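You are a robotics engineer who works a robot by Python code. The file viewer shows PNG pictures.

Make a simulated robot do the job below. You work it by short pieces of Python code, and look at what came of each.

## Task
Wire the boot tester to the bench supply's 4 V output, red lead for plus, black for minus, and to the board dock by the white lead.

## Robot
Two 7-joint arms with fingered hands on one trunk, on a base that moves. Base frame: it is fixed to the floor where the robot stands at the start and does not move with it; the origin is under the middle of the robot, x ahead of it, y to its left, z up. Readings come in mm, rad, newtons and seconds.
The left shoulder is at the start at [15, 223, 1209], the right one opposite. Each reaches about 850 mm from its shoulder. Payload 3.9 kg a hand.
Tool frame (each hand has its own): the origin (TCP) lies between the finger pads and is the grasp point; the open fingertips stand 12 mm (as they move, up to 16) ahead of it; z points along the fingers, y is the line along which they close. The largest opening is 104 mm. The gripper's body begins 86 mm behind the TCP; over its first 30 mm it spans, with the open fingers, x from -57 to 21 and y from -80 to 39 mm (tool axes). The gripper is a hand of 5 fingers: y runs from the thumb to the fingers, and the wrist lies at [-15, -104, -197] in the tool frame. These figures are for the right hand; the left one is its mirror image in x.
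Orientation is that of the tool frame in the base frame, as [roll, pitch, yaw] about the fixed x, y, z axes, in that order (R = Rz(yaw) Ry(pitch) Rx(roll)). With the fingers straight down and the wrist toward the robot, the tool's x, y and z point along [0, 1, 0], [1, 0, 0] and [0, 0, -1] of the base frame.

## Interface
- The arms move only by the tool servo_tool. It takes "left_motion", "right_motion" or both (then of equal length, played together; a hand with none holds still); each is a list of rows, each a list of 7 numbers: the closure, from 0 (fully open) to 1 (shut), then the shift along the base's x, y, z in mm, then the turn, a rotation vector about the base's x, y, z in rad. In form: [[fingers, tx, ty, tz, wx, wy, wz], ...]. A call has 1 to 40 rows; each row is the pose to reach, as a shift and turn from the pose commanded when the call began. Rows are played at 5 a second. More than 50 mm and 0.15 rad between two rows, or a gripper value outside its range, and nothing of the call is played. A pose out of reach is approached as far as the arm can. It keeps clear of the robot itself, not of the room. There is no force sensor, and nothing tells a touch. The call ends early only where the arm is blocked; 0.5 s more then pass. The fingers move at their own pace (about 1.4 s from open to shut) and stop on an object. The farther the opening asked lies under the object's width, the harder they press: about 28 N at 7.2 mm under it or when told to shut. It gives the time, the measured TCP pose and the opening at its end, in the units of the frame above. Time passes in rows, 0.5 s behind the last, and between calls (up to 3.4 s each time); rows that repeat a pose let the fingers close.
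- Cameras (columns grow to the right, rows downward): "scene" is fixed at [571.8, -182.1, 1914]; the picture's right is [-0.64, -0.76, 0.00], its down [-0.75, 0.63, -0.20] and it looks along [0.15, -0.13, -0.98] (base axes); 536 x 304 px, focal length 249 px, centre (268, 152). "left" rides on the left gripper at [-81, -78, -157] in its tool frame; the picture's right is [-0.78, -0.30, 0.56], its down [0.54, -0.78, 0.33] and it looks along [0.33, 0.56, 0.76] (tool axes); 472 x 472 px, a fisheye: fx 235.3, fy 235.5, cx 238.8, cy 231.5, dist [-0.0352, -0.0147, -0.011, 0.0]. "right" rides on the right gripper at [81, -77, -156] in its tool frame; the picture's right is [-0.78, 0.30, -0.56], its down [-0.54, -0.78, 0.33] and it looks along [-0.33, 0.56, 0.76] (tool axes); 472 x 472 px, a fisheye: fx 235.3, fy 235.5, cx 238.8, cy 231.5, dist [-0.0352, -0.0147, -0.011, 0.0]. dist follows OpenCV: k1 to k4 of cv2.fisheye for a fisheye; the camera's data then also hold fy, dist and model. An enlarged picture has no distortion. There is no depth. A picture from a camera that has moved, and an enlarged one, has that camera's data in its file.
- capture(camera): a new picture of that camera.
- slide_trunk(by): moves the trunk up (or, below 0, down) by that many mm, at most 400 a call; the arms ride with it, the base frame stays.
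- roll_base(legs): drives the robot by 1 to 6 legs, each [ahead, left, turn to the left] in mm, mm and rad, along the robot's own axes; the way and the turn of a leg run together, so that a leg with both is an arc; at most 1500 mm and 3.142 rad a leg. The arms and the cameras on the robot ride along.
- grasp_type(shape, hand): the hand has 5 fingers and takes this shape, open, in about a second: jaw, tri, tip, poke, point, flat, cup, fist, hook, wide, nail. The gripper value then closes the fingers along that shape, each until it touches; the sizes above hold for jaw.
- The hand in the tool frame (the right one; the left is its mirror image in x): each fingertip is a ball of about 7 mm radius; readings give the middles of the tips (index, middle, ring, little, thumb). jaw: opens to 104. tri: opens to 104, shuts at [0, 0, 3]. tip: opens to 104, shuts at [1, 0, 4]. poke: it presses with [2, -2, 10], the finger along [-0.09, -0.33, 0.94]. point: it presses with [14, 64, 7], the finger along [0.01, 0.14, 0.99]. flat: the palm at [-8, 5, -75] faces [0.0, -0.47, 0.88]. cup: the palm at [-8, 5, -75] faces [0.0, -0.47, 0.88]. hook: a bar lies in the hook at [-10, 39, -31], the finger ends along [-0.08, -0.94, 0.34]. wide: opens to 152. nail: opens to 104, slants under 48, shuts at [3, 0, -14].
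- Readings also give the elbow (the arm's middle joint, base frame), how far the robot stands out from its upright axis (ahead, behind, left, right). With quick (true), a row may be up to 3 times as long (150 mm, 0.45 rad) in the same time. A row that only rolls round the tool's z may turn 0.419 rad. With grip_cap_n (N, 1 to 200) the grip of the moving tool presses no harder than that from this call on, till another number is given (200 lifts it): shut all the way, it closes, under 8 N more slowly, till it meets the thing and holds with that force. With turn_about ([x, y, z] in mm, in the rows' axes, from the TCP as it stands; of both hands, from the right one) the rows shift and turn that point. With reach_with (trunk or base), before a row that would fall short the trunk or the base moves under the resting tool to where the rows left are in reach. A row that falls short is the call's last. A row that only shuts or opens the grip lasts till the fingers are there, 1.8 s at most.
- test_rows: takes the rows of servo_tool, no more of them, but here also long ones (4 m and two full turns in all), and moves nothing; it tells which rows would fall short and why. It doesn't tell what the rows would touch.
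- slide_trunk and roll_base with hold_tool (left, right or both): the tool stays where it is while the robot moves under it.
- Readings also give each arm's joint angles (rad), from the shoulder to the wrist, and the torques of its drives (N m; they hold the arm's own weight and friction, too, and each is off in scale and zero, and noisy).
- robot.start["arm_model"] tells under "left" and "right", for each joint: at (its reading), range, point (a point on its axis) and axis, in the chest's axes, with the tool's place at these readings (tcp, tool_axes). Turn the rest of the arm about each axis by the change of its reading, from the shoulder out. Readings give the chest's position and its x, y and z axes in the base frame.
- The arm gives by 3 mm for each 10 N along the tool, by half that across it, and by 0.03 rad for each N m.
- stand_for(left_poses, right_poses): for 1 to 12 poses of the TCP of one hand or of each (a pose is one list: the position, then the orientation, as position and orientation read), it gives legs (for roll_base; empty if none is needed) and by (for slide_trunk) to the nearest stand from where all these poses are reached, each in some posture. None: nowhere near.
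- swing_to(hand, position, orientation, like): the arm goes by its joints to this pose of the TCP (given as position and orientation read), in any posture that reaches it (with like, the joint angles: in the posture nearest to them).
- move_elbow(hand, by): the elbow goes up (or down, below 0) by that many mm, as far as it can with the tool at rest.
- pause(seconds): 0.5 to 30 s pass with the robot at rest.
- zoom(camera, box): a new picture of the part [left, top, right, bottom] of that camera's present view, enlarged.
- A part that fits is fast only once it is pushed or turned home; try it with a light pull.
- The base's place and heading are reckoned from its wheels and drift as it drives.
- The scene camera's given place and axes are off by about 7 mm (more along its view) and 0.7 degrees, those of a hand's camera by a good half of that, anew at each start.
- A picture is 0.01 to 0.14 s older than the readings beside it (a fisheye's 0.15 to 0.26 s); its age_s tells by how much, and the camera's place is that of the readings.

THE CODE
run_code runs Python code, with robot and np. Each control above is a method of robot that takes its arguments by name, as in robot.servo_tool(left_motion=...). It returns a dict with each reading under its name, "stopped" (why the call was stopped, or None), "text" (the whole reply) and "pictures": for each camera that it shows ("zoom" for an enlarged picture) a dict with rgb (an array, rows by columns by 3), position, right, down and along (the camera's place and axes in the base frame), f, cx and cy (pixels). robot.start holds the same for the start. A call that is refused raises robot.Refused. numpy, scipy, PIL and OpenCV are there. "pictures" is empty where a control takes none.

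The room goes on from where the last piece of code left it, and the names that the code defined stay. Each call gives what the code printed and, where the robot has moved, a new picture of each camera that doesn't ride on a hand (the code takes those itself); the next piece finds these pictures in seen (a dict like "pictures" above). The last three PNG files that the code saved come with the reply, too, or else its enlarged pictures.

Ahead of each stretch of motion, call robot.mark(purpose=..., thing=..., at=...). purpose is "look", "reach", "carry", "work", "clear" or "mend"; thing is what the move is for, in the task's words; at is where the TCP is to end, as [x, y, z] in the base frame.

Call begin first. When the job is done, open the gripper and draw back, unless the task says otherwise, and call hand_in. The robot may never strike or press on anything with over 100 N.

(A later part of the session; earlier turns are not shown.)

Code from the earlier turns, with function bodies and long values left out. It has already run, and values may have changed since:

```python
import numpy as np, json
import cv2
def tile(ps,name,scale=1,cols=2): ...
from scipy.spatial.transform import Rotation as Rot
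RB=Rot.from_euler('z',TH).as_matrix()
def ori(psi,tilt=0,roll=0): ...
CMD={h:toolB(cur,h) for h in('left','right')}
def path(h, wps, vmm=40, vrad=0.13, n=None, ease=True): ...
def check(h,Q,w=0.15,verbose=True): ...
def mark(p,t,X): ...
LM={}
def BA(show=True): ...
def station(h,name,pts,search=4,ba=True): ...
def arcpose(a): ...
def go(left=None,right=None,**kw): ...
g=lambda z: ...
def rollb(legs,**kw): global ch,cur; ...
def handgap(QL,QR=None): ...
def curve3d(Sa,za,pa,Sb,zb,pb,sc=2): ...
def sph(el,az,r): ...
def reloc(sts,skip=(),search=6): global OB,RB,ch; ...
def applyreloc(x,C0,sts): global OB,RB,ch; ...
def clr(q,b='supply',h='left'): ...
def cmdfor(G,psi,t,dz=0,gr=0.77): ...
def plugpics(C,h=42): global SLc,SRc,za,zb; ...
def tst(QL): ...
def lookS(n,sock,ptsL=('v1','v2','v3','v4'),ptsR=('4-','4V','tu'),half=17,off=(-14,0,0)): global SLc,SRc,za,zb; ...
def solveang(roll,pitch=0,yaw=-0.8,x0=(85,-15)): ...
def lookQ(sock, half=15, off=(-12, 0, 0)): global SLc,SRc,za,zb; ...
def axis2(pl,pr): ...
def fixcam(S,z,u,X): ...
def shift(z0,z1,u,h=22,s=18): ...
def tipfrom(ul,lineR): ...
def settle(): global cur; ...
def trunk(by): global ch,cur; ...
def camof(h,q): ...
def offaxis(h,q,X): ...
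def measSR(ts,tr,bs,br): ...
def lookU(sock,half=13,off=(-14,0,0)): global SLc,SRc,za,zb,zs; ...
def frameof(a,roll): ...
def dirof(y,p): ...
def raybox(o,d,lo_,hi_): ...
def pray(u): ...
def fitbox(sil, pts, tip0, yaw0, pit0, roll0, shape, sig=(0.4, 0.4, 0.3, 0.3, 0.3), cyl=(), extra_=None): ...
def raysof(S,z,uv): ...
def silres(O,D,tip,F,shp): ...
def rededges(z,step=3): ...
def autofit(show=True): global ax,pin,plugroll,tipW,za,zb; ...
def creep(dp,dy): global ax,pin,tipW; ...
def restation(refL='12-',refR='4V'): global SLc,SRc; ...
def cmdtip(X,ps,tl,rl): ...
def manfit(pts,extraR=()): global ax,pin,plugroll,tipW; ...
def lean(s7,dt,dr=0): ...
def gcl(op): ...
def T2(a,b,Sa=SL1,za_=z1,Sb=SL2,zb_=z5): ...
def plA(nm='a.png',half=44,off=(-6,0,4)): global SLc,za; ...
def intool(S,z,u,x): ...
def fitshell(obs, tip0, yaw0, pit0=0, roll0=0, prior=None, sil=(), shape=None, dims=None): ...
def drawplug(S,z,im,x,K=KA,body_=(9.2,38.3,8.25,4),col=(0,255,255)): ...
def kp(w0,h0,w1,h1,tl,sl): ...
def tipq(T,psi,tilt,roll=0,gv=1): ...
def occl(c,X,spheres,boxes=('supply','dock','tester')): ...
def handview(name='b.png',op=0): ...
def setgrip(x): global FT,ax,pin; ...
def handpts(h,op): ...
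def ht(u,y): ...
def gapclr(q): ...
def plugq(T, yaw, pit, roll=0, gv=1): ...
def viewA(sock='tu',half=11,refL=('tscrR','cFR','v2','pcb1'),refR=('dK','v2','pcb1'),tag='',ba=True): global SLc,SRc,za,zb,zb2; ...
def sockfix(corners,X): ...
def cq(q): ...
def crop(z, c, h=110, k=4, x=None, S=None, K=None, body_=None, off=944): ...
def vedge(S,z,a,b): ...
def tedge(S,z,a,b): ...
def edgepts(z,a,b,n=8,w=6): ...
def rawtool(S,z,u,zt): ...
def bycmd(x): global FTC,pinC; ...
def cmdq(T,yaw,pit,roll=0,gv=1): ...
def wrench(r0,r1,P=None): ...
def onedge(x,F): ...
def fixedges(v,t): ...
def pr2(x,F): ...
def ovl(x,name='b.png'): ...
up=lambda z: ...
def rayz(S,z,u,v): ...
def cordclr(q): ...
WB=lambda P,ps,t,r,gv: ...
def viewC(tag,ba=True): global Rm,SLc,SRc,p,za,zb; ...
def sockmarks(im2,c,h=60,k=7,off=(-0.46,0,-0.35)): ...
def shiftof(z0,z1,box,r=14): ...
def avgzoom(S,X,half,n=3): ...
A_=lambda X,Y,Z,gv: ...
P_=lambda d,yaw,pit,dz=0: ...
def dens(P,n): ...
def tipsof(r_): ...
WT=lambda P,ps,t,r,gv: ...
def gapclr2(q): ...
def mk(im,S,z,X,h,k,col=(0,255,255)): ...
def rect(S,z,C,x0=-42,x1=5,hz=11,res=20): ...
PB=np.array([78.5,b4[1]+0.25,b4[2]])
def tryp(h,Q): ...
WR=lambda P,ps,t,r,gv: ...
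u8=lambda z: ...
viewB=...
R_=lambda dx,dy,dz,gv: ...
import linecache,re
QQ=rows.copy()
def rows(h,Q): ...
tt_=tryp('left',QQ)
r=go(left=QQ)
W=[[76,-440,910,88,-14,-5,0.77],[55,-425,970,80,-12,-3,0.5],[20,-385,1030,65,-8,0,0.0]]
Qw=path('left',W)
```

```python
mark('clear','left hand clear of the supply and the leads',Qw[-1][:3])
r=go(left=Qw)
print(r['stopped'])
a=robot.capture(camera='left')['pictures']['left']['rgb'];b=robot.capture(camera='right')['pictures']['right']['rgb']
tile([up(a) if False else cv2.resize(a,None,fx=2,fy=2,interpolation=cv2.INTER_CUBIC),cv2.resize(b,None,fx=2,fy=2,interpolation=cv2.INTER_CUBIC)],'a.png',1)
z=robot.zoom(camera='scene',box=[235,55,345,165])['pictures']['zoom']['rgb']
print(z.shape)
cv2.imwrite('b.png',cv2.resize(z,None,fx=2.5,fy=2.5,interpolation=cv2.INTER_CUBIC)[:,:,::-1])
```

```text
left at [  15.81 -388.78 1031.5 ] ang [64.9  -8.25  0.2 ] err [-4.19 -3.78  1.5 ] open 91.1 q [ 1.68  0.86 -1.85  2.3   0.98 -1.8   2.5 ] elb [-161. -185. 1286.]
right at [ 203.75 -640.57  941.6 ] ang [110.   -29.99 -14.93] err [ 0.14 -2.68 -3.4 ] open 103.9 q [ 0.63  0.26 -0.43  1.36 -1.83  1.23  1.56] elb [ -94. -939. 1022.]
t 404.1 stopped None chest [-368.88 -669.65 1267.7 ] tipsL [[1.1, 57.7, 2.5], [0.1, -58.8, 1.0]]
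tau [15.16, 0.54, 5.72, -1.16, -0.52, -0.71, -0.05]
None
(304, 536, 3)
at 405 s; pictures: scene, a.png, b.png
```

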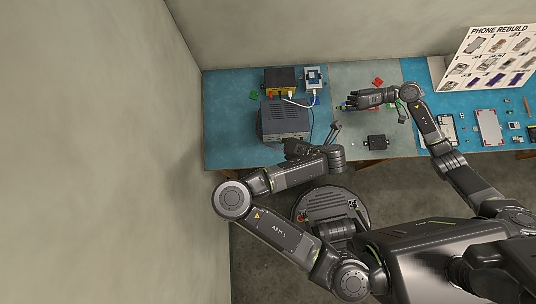

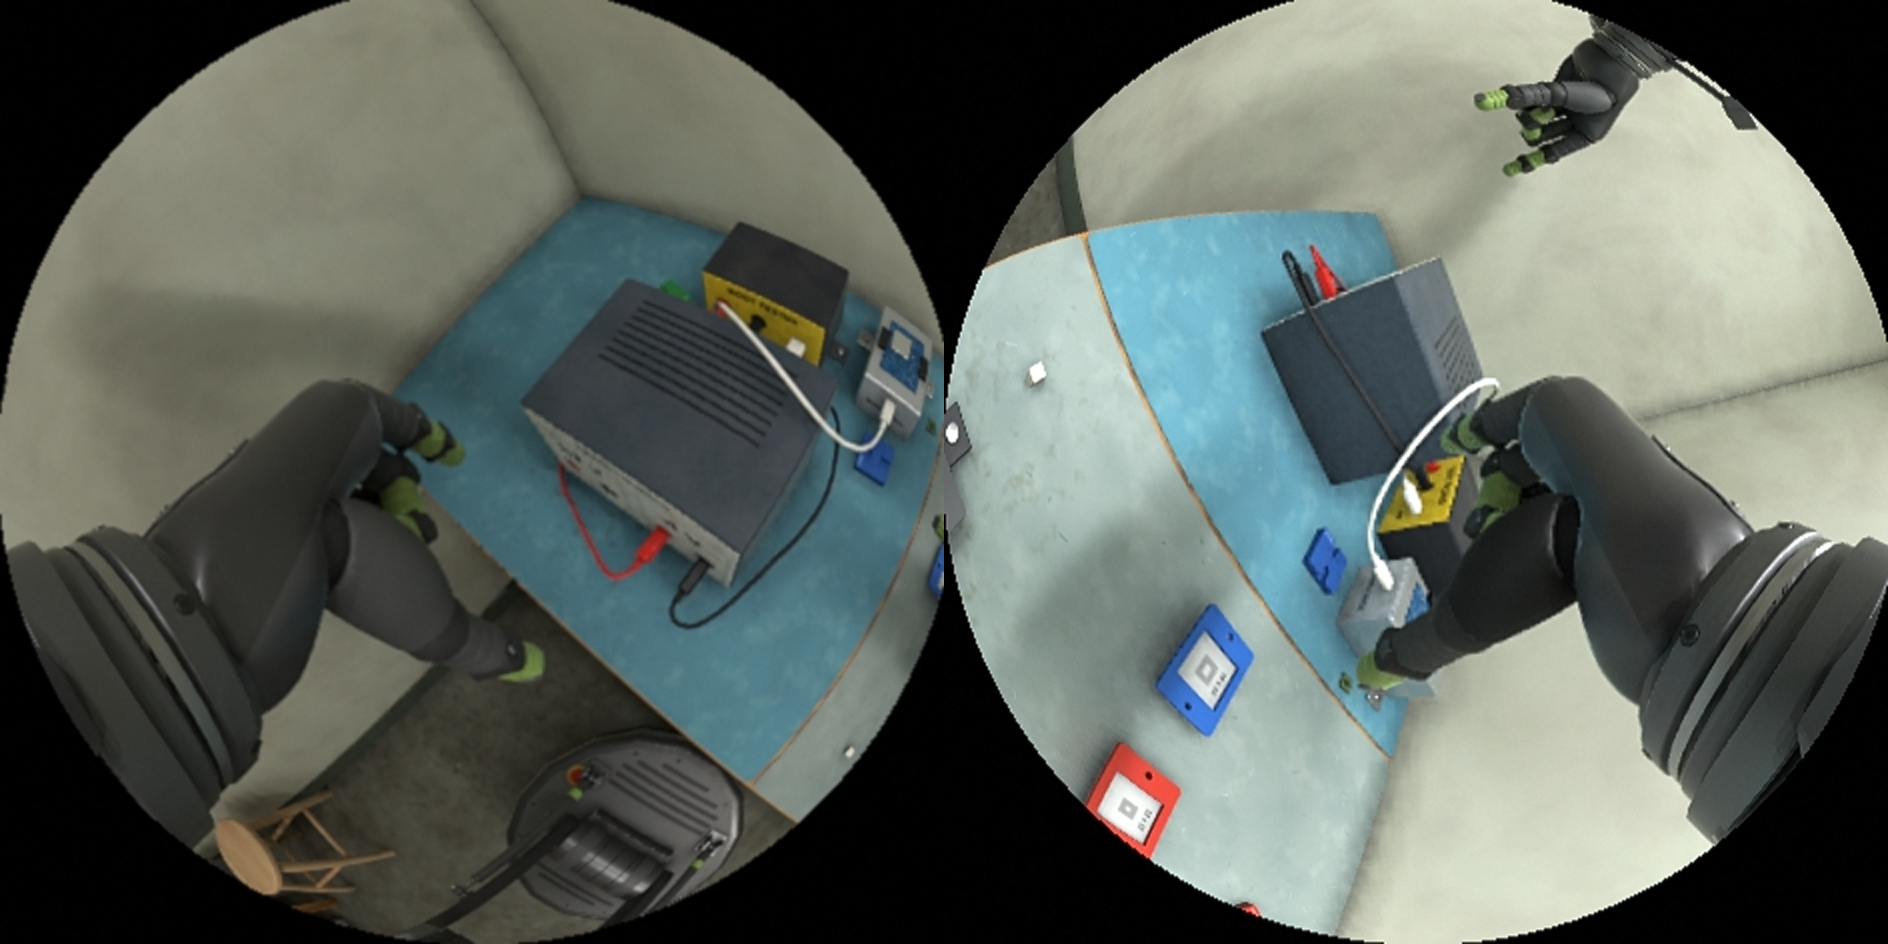

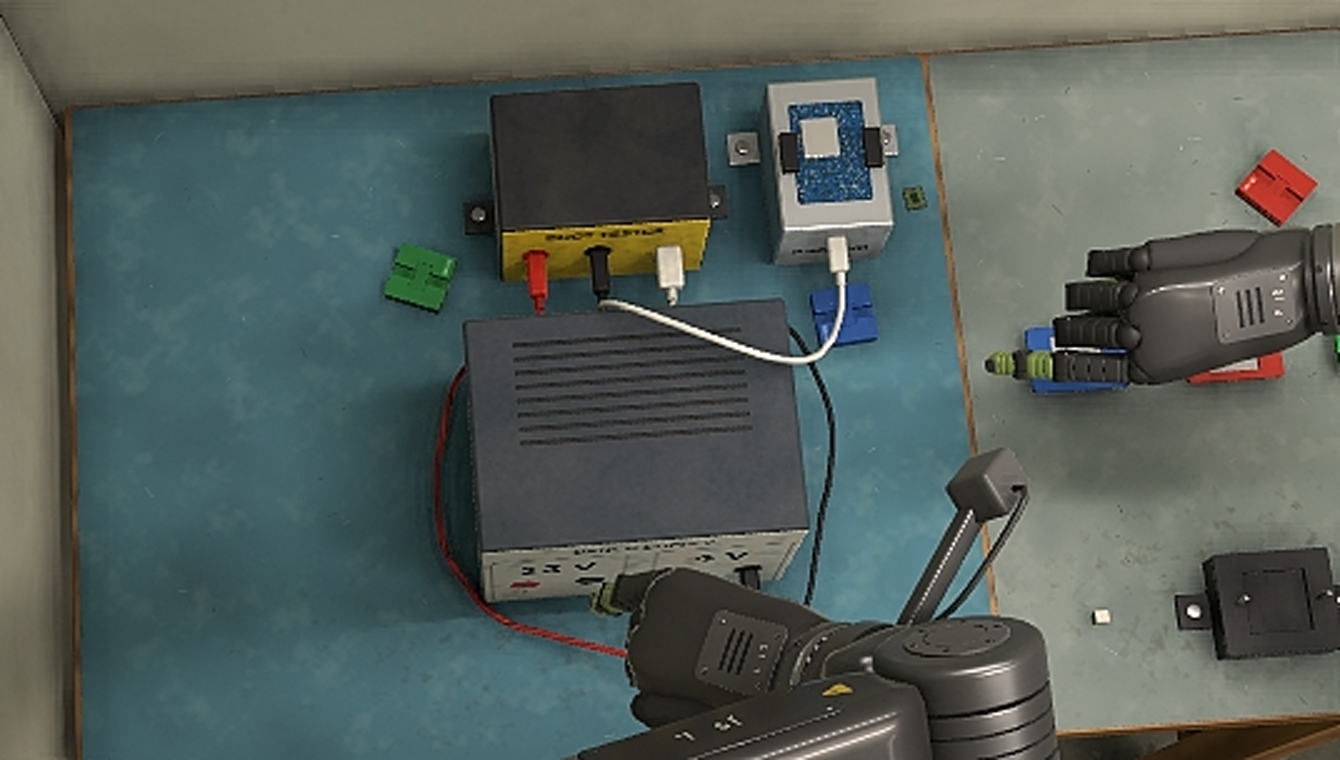

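```python
def zz(cam,box,n=4,size=640):
    acc=None
    for i in range(n):
        z=robot.zoom(camera=cam,box=box)['pictures']['zoom']['rgb'].astype(float)
        acc=z if acc is None else acc+z
    im=np.clip(255*(acc/n/255)**0.75,0,255).astype(np.uint8)
    s=size/im.shape[0]
    return cv2.resize(im,None,fx=s,fy=s,interpolation=cv2.INTER_CUBIC)
A_=[zz('left',[255,195,375,315]),zz('left',[345,125,425,205]),zz('left',[410,160,472,222])]
B_=[zz('right',[155,115,215,175]),zz('right',[212,218,272,278]),zz('right',[192,262,248,318])]
cv2.imwrite('a.png',np.vstack([np.hstack(A_),np.hstack(B_)])[:,:,::-1])
s0=robot.start['pictures']['scene']['rgb'];s1=robot.capture(camera='scene')['pictures']['scene']['rgb']
cr=lambda s:cv2.resize(s[20:190,190:536],None,fx=4,fy=4,interpolation=cv2.INTER_CUBIC)
cv2.imwrite('b.png',np.vstack([cr(s0),cr(s1)])[:,:,::-1])
SRc=station('right','Rfin',['v1','tB','dK'],4,False);BA(False)
zb=avgzoom(SRc,PB+[5,10,0],24,4)
ims=[np.clip(255*(np.clip(rect(SRc,zb,LM[k]['X'],-10,5,9,50),0,255)/255)**0.7,0,255).astype(np.uint8) for k in ('4+','4-')]
tile(ims,'c.png',1,2)
```

```text
Traceback (most recent call last):
  File "code28", line 16, in station
    S=Station(h,cur,name);S.cover([LM[p]['X'] if isinstance(p,str) else p for p in pts]);ST.append(S);matchall(S,search,0.65,False)
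                          ~~~~~~~^^^^^^^^^^^^^^^^^^^^^^^^^^^^^^^^^^^^^^^^^^^^^^^^^^^^^^^
  File "code16", line 53, in cover
    if S.inview(X) and S.tile(X)[1]<need: S.zoom(X)
                       ~~~~~~^^^
  File "code16", line 47, in tile
    u=S.px(z,X);H,W=z['rgb'].shape[:2]
  File "code16", line 43, in px
    c=S.c(X);return np.stack([z['cx']+z['f']*c[...,0]/c[...,2],z['cy']+z['f']*c[...,1]/c[...,2]],-1)
                              ~^^^^^^
IndexError: only integers, slices (`:`), ellipsis (`...`), numpy.newaxis (`None`) and integer or boolean arrays are valid indices
at 408 s; pictures: a.png, b.png
```

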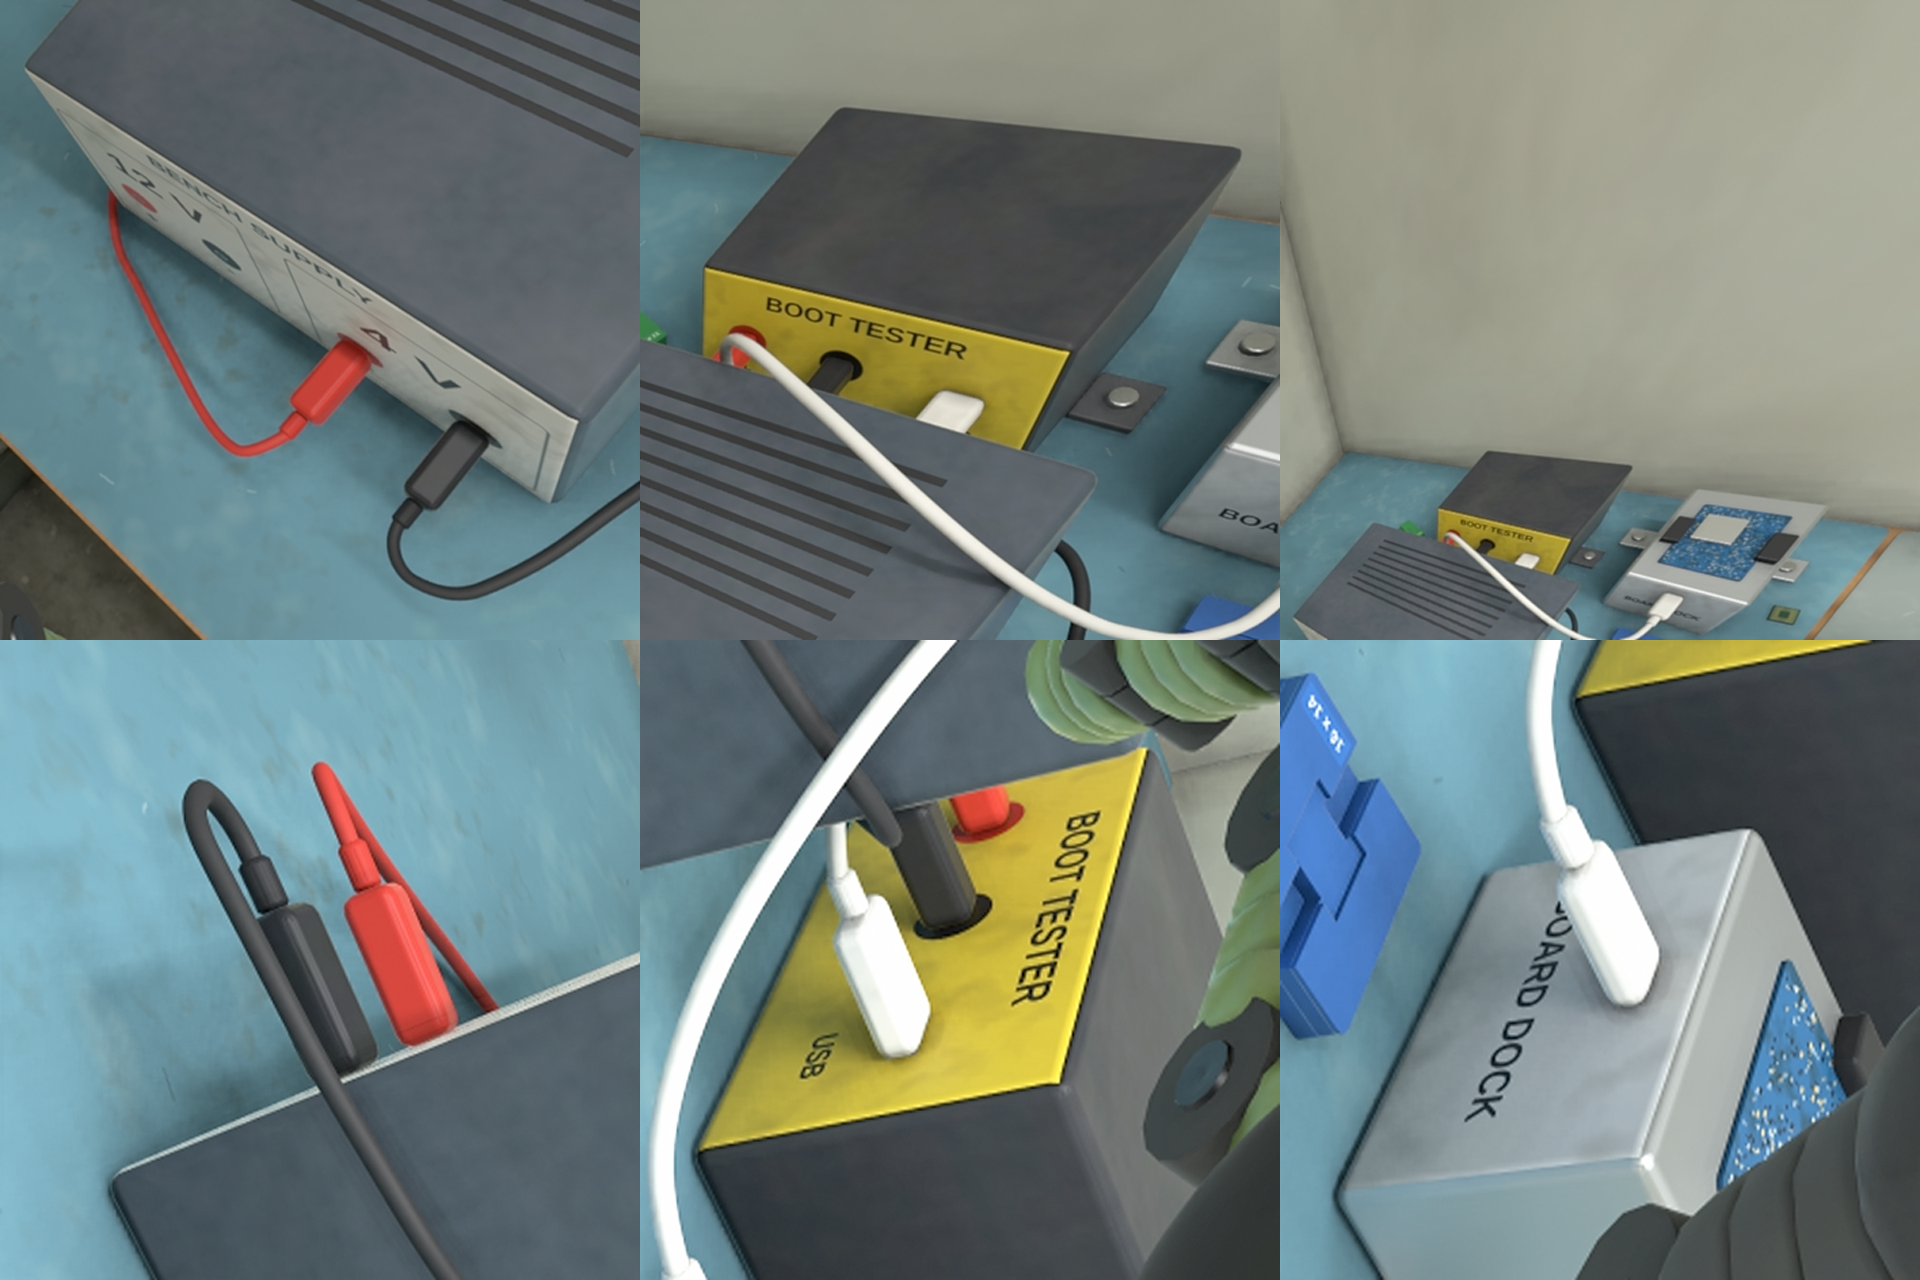

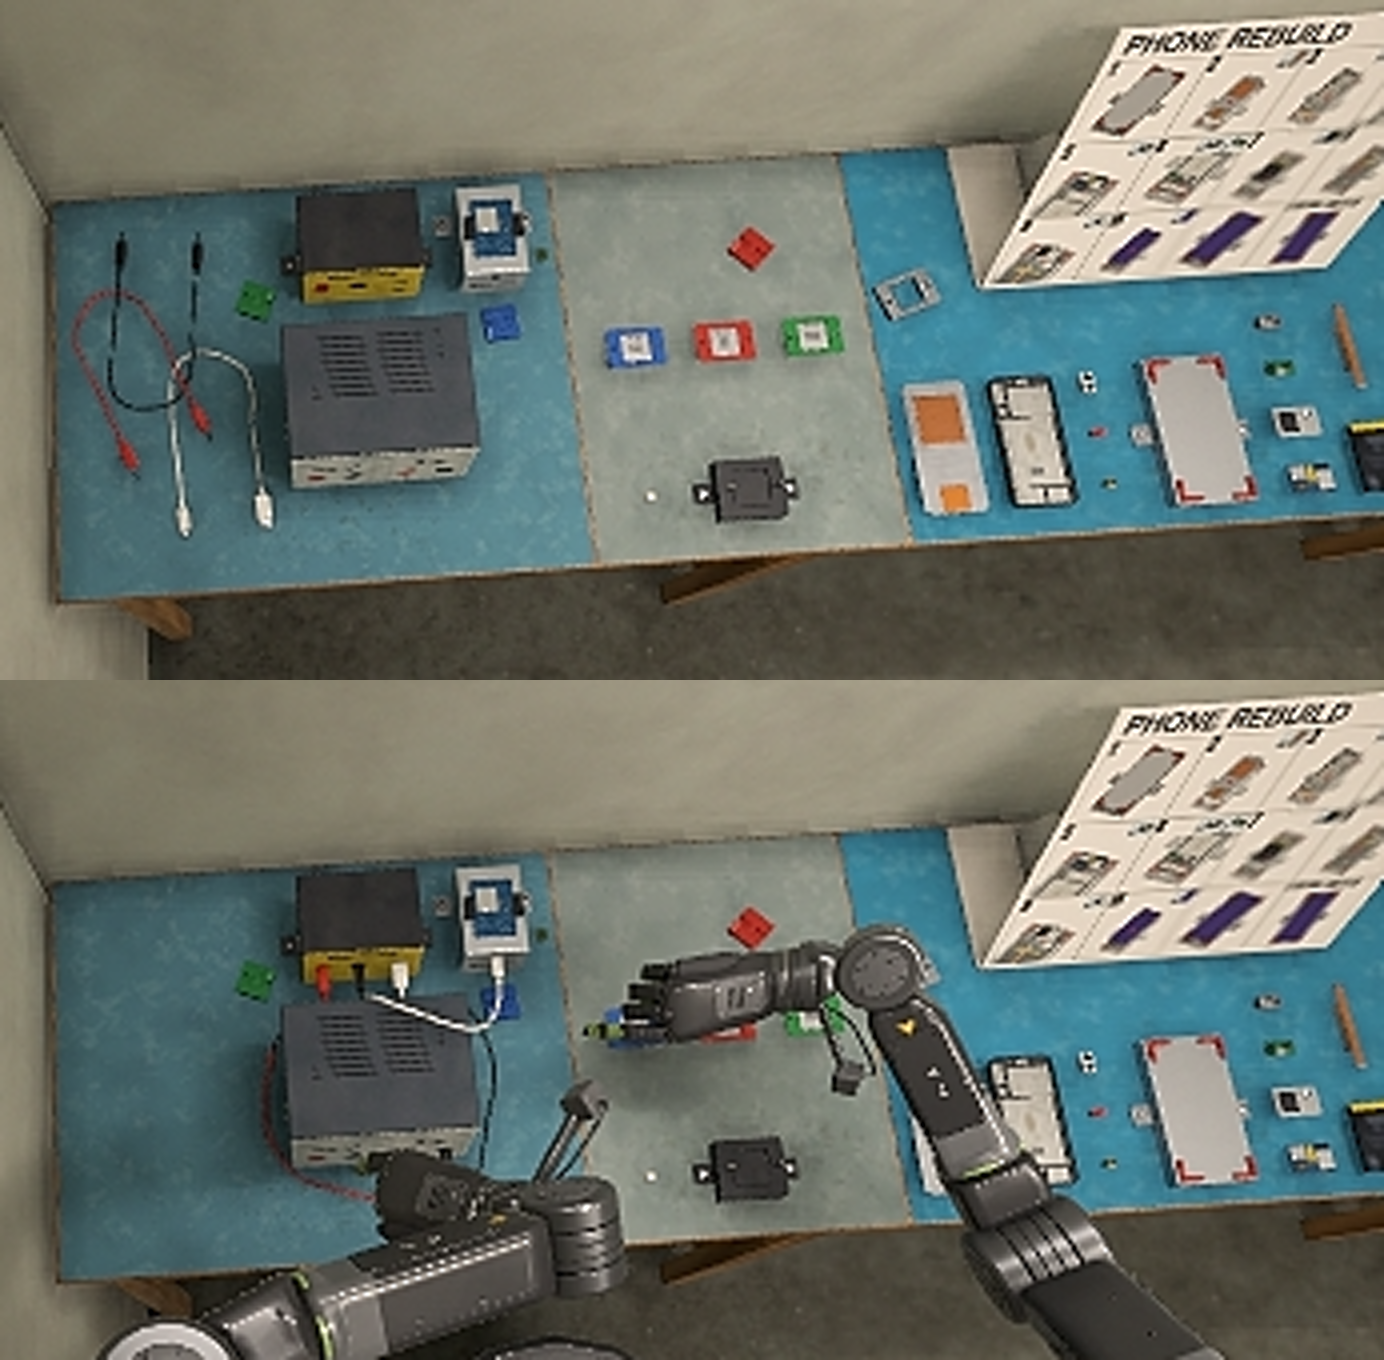

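```python
zzl=zz
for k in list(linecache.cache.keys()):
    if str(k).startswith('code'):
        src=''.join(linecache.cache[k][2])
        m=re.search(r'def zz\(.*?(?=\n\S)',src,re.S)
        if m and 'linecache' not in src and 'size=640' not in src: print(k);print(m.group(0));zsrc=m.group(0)
exec(zsrc)
SRc=station('right','Rfin',['v1','tB','dK'],4,False);BA(False)
zb=avgzoom(SRc,PB+[5,10,0],24,4)
ims=[np.clip(255*(np.clip(rect(SRc,zb,LM[k]['X'],-10,5,9,50),0,255)/255)**0.7,0,255).astype(np.uint8) for k in ('4+','4-')]
tile(ims,'c.png',1,2)
Qr=path('right',[[120,-715,1030,110,-25,-10,0]])
check('right',Qr);print(tryp('right',Qr));print(np.round(Qr,1))
```

```text
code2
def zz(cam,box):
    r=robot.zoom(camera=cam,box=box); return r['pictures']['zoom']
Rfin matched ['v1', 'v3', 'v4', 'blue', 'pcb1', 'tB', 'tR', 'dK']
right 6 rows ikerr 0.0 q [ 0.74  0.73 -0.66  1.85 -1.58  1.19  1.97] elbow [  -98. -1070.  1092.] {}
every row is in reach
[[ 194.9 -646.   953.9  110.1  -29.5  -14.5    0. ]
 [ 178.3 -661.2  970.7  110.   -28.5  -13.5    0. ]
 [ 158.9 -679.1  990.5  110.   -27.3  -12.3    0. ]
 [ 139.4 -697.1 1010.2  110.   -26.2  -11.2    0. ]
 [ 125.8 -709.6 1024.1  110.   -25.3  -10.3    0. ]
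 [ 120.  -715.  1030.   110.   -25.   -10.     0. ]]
at 414 s; pictures: scene, c.png
```

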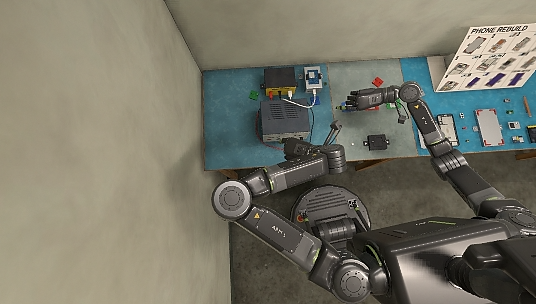

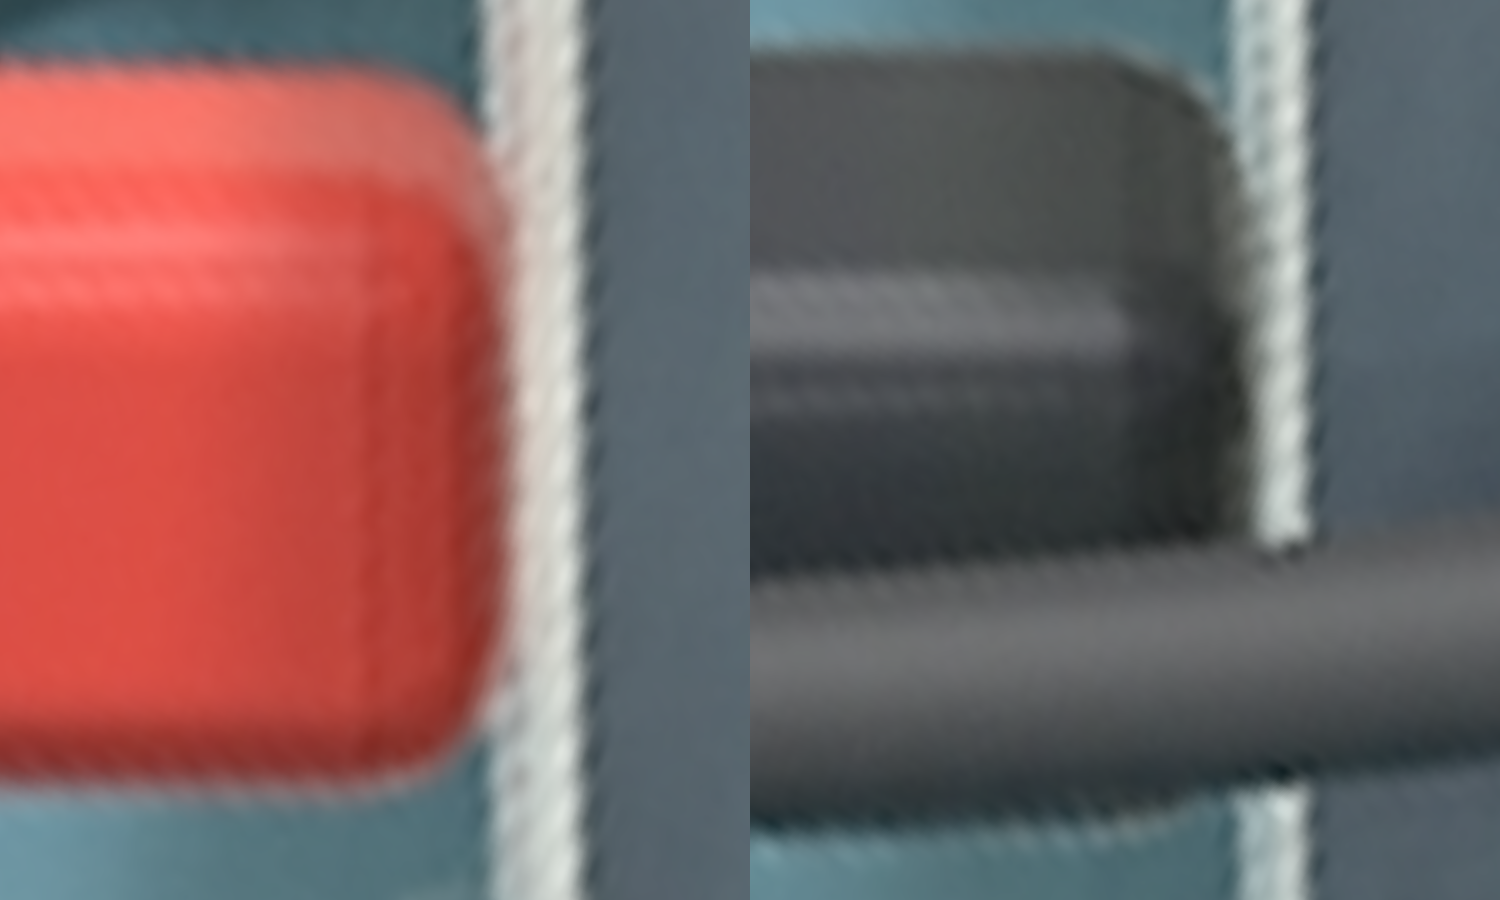

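```python
mark('clear','right hand clear of the white lead and the dock',Qr[-1][:3])
r=go(right=Qr)
print(r['stopped'])
z_=robot.zoom(camera='scene',box=[235,55,345,165])['pictures']['zoom']['rgb']
cv2.imwrite('b.png',cv2.resize(z_,None,fx=2.5,fy=2.5,interpolation=cv2.INTER_CUBIC)[:,:,::-1])
a=robot.capture(camera='left')['pictures']['left']['rgb'];b=robot.capture(camera='right')['pictures']['right']['rgb']
cv2.imwrite('a.png',cv2.resize(np.hstack([a,b]),None,fx=2,fy=2,interpolation=cv2.INTER_CUBIC)[:,:,::-1])
```

```text
left at [  15.95 -388.3  1031.4 ] ang [64.86 -8.25  0.09] err [-4.05 -3.3   1.4 ] open 91.1 q [ 1.68  0.86 -1.85  2.3   0.98 -1.8   2.49] elb [-163. -180. 1288.]
right at [ 117.83 -717.1  1025.8 ] ang [110.1  -24.92  -9.98] err [-2.17 -2.1  -4.2 ] open 103.9 q [ 0.58  0.51 -0.36  1.85 -1.76  1.46  1.94] elb [ -112. -1018.  1034.]
t 416.5 stopped None chest [-370.48 -669.34 1266.7 ] tipsL [[1.1, 57.7, 2.5], [0.1, -58.8, 1.0]]
tau [15.56, 0.87, 4.96, -1.04, -0.58, -0.67, -0.15]
None
at 417 s; pictures: scene, b.png, a.png
```

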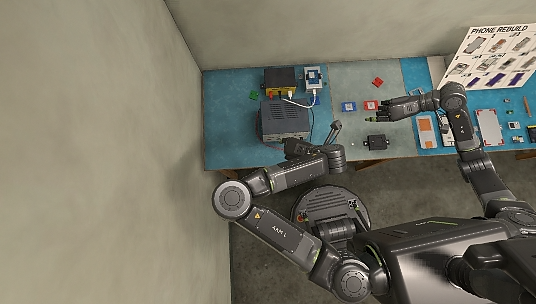

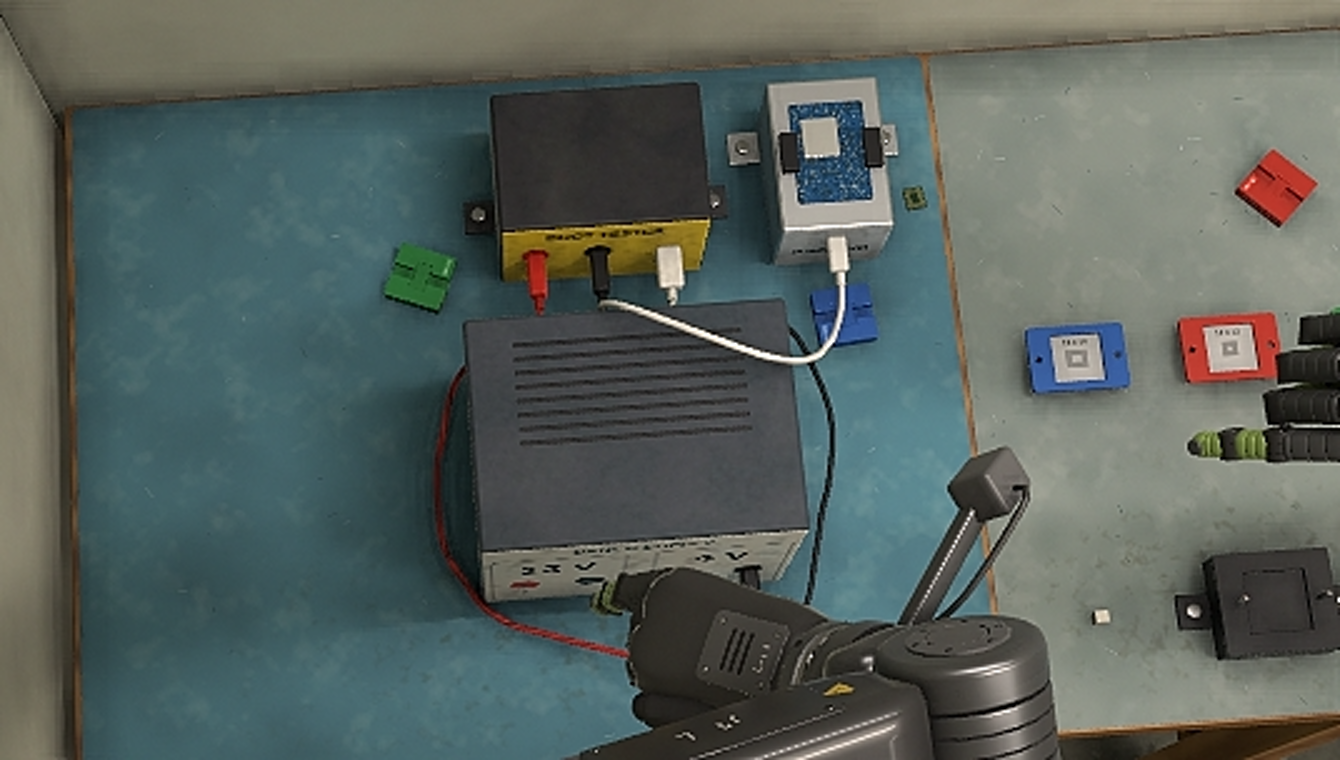

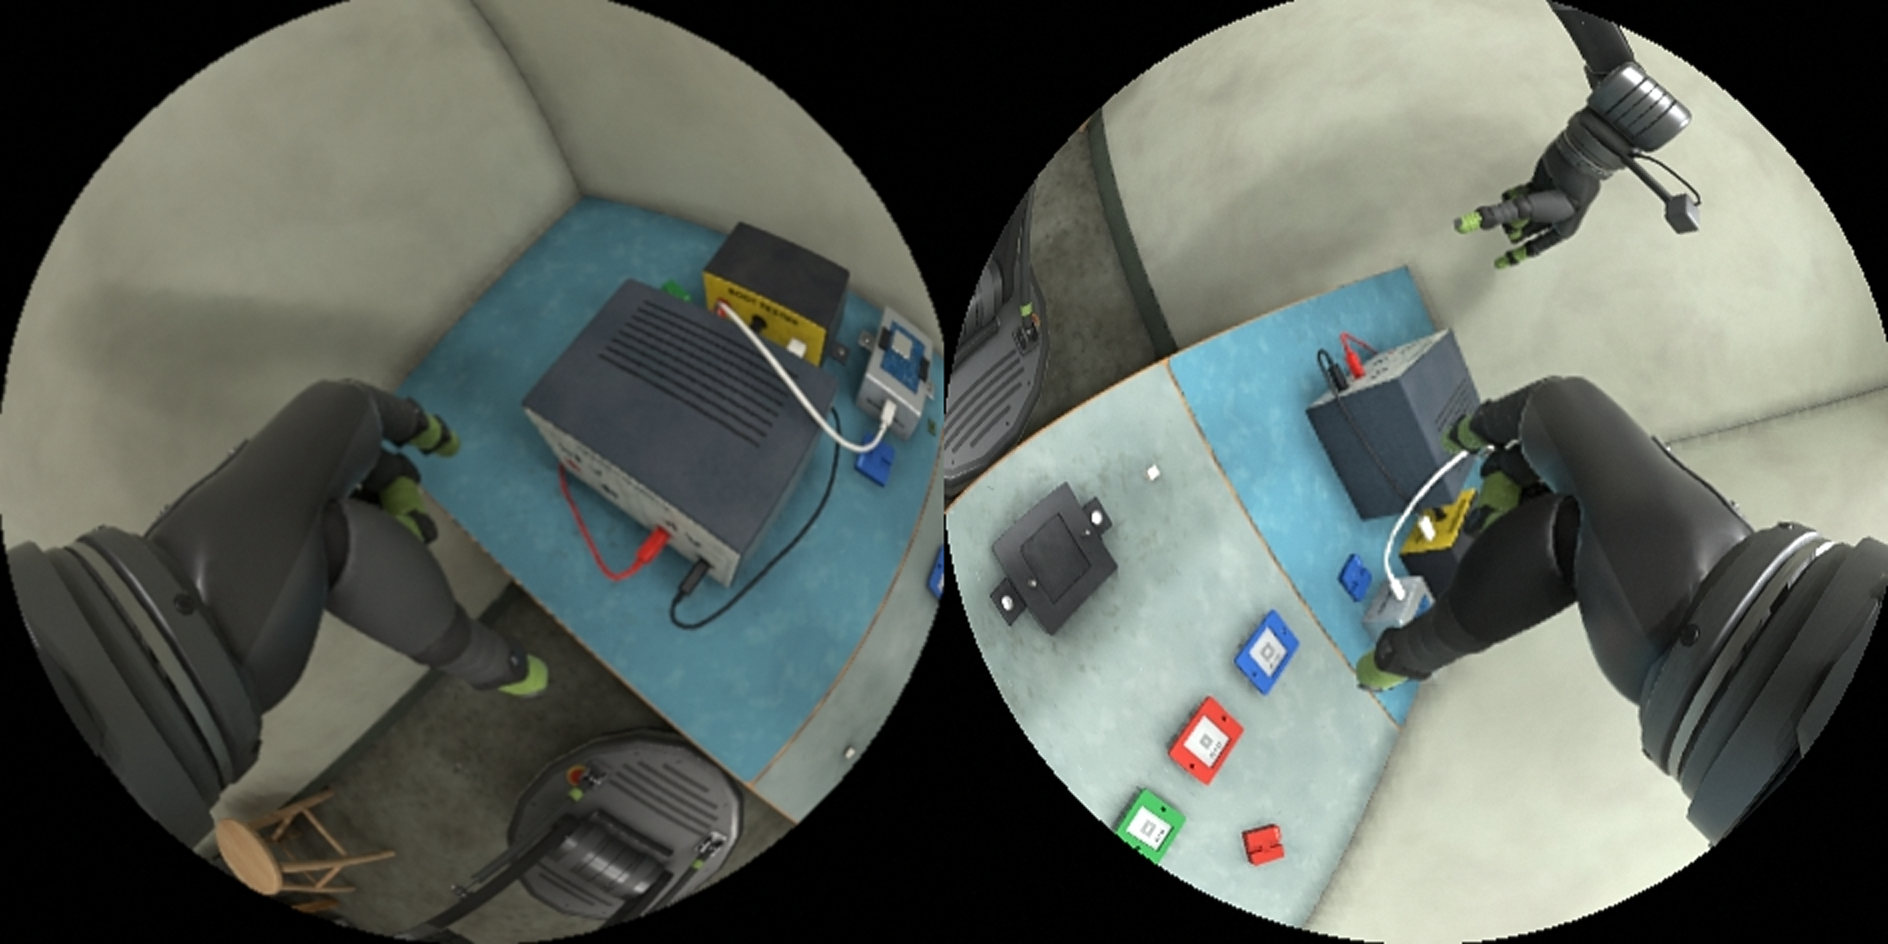

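Request:
hand_in()

```text
Handed in.
```

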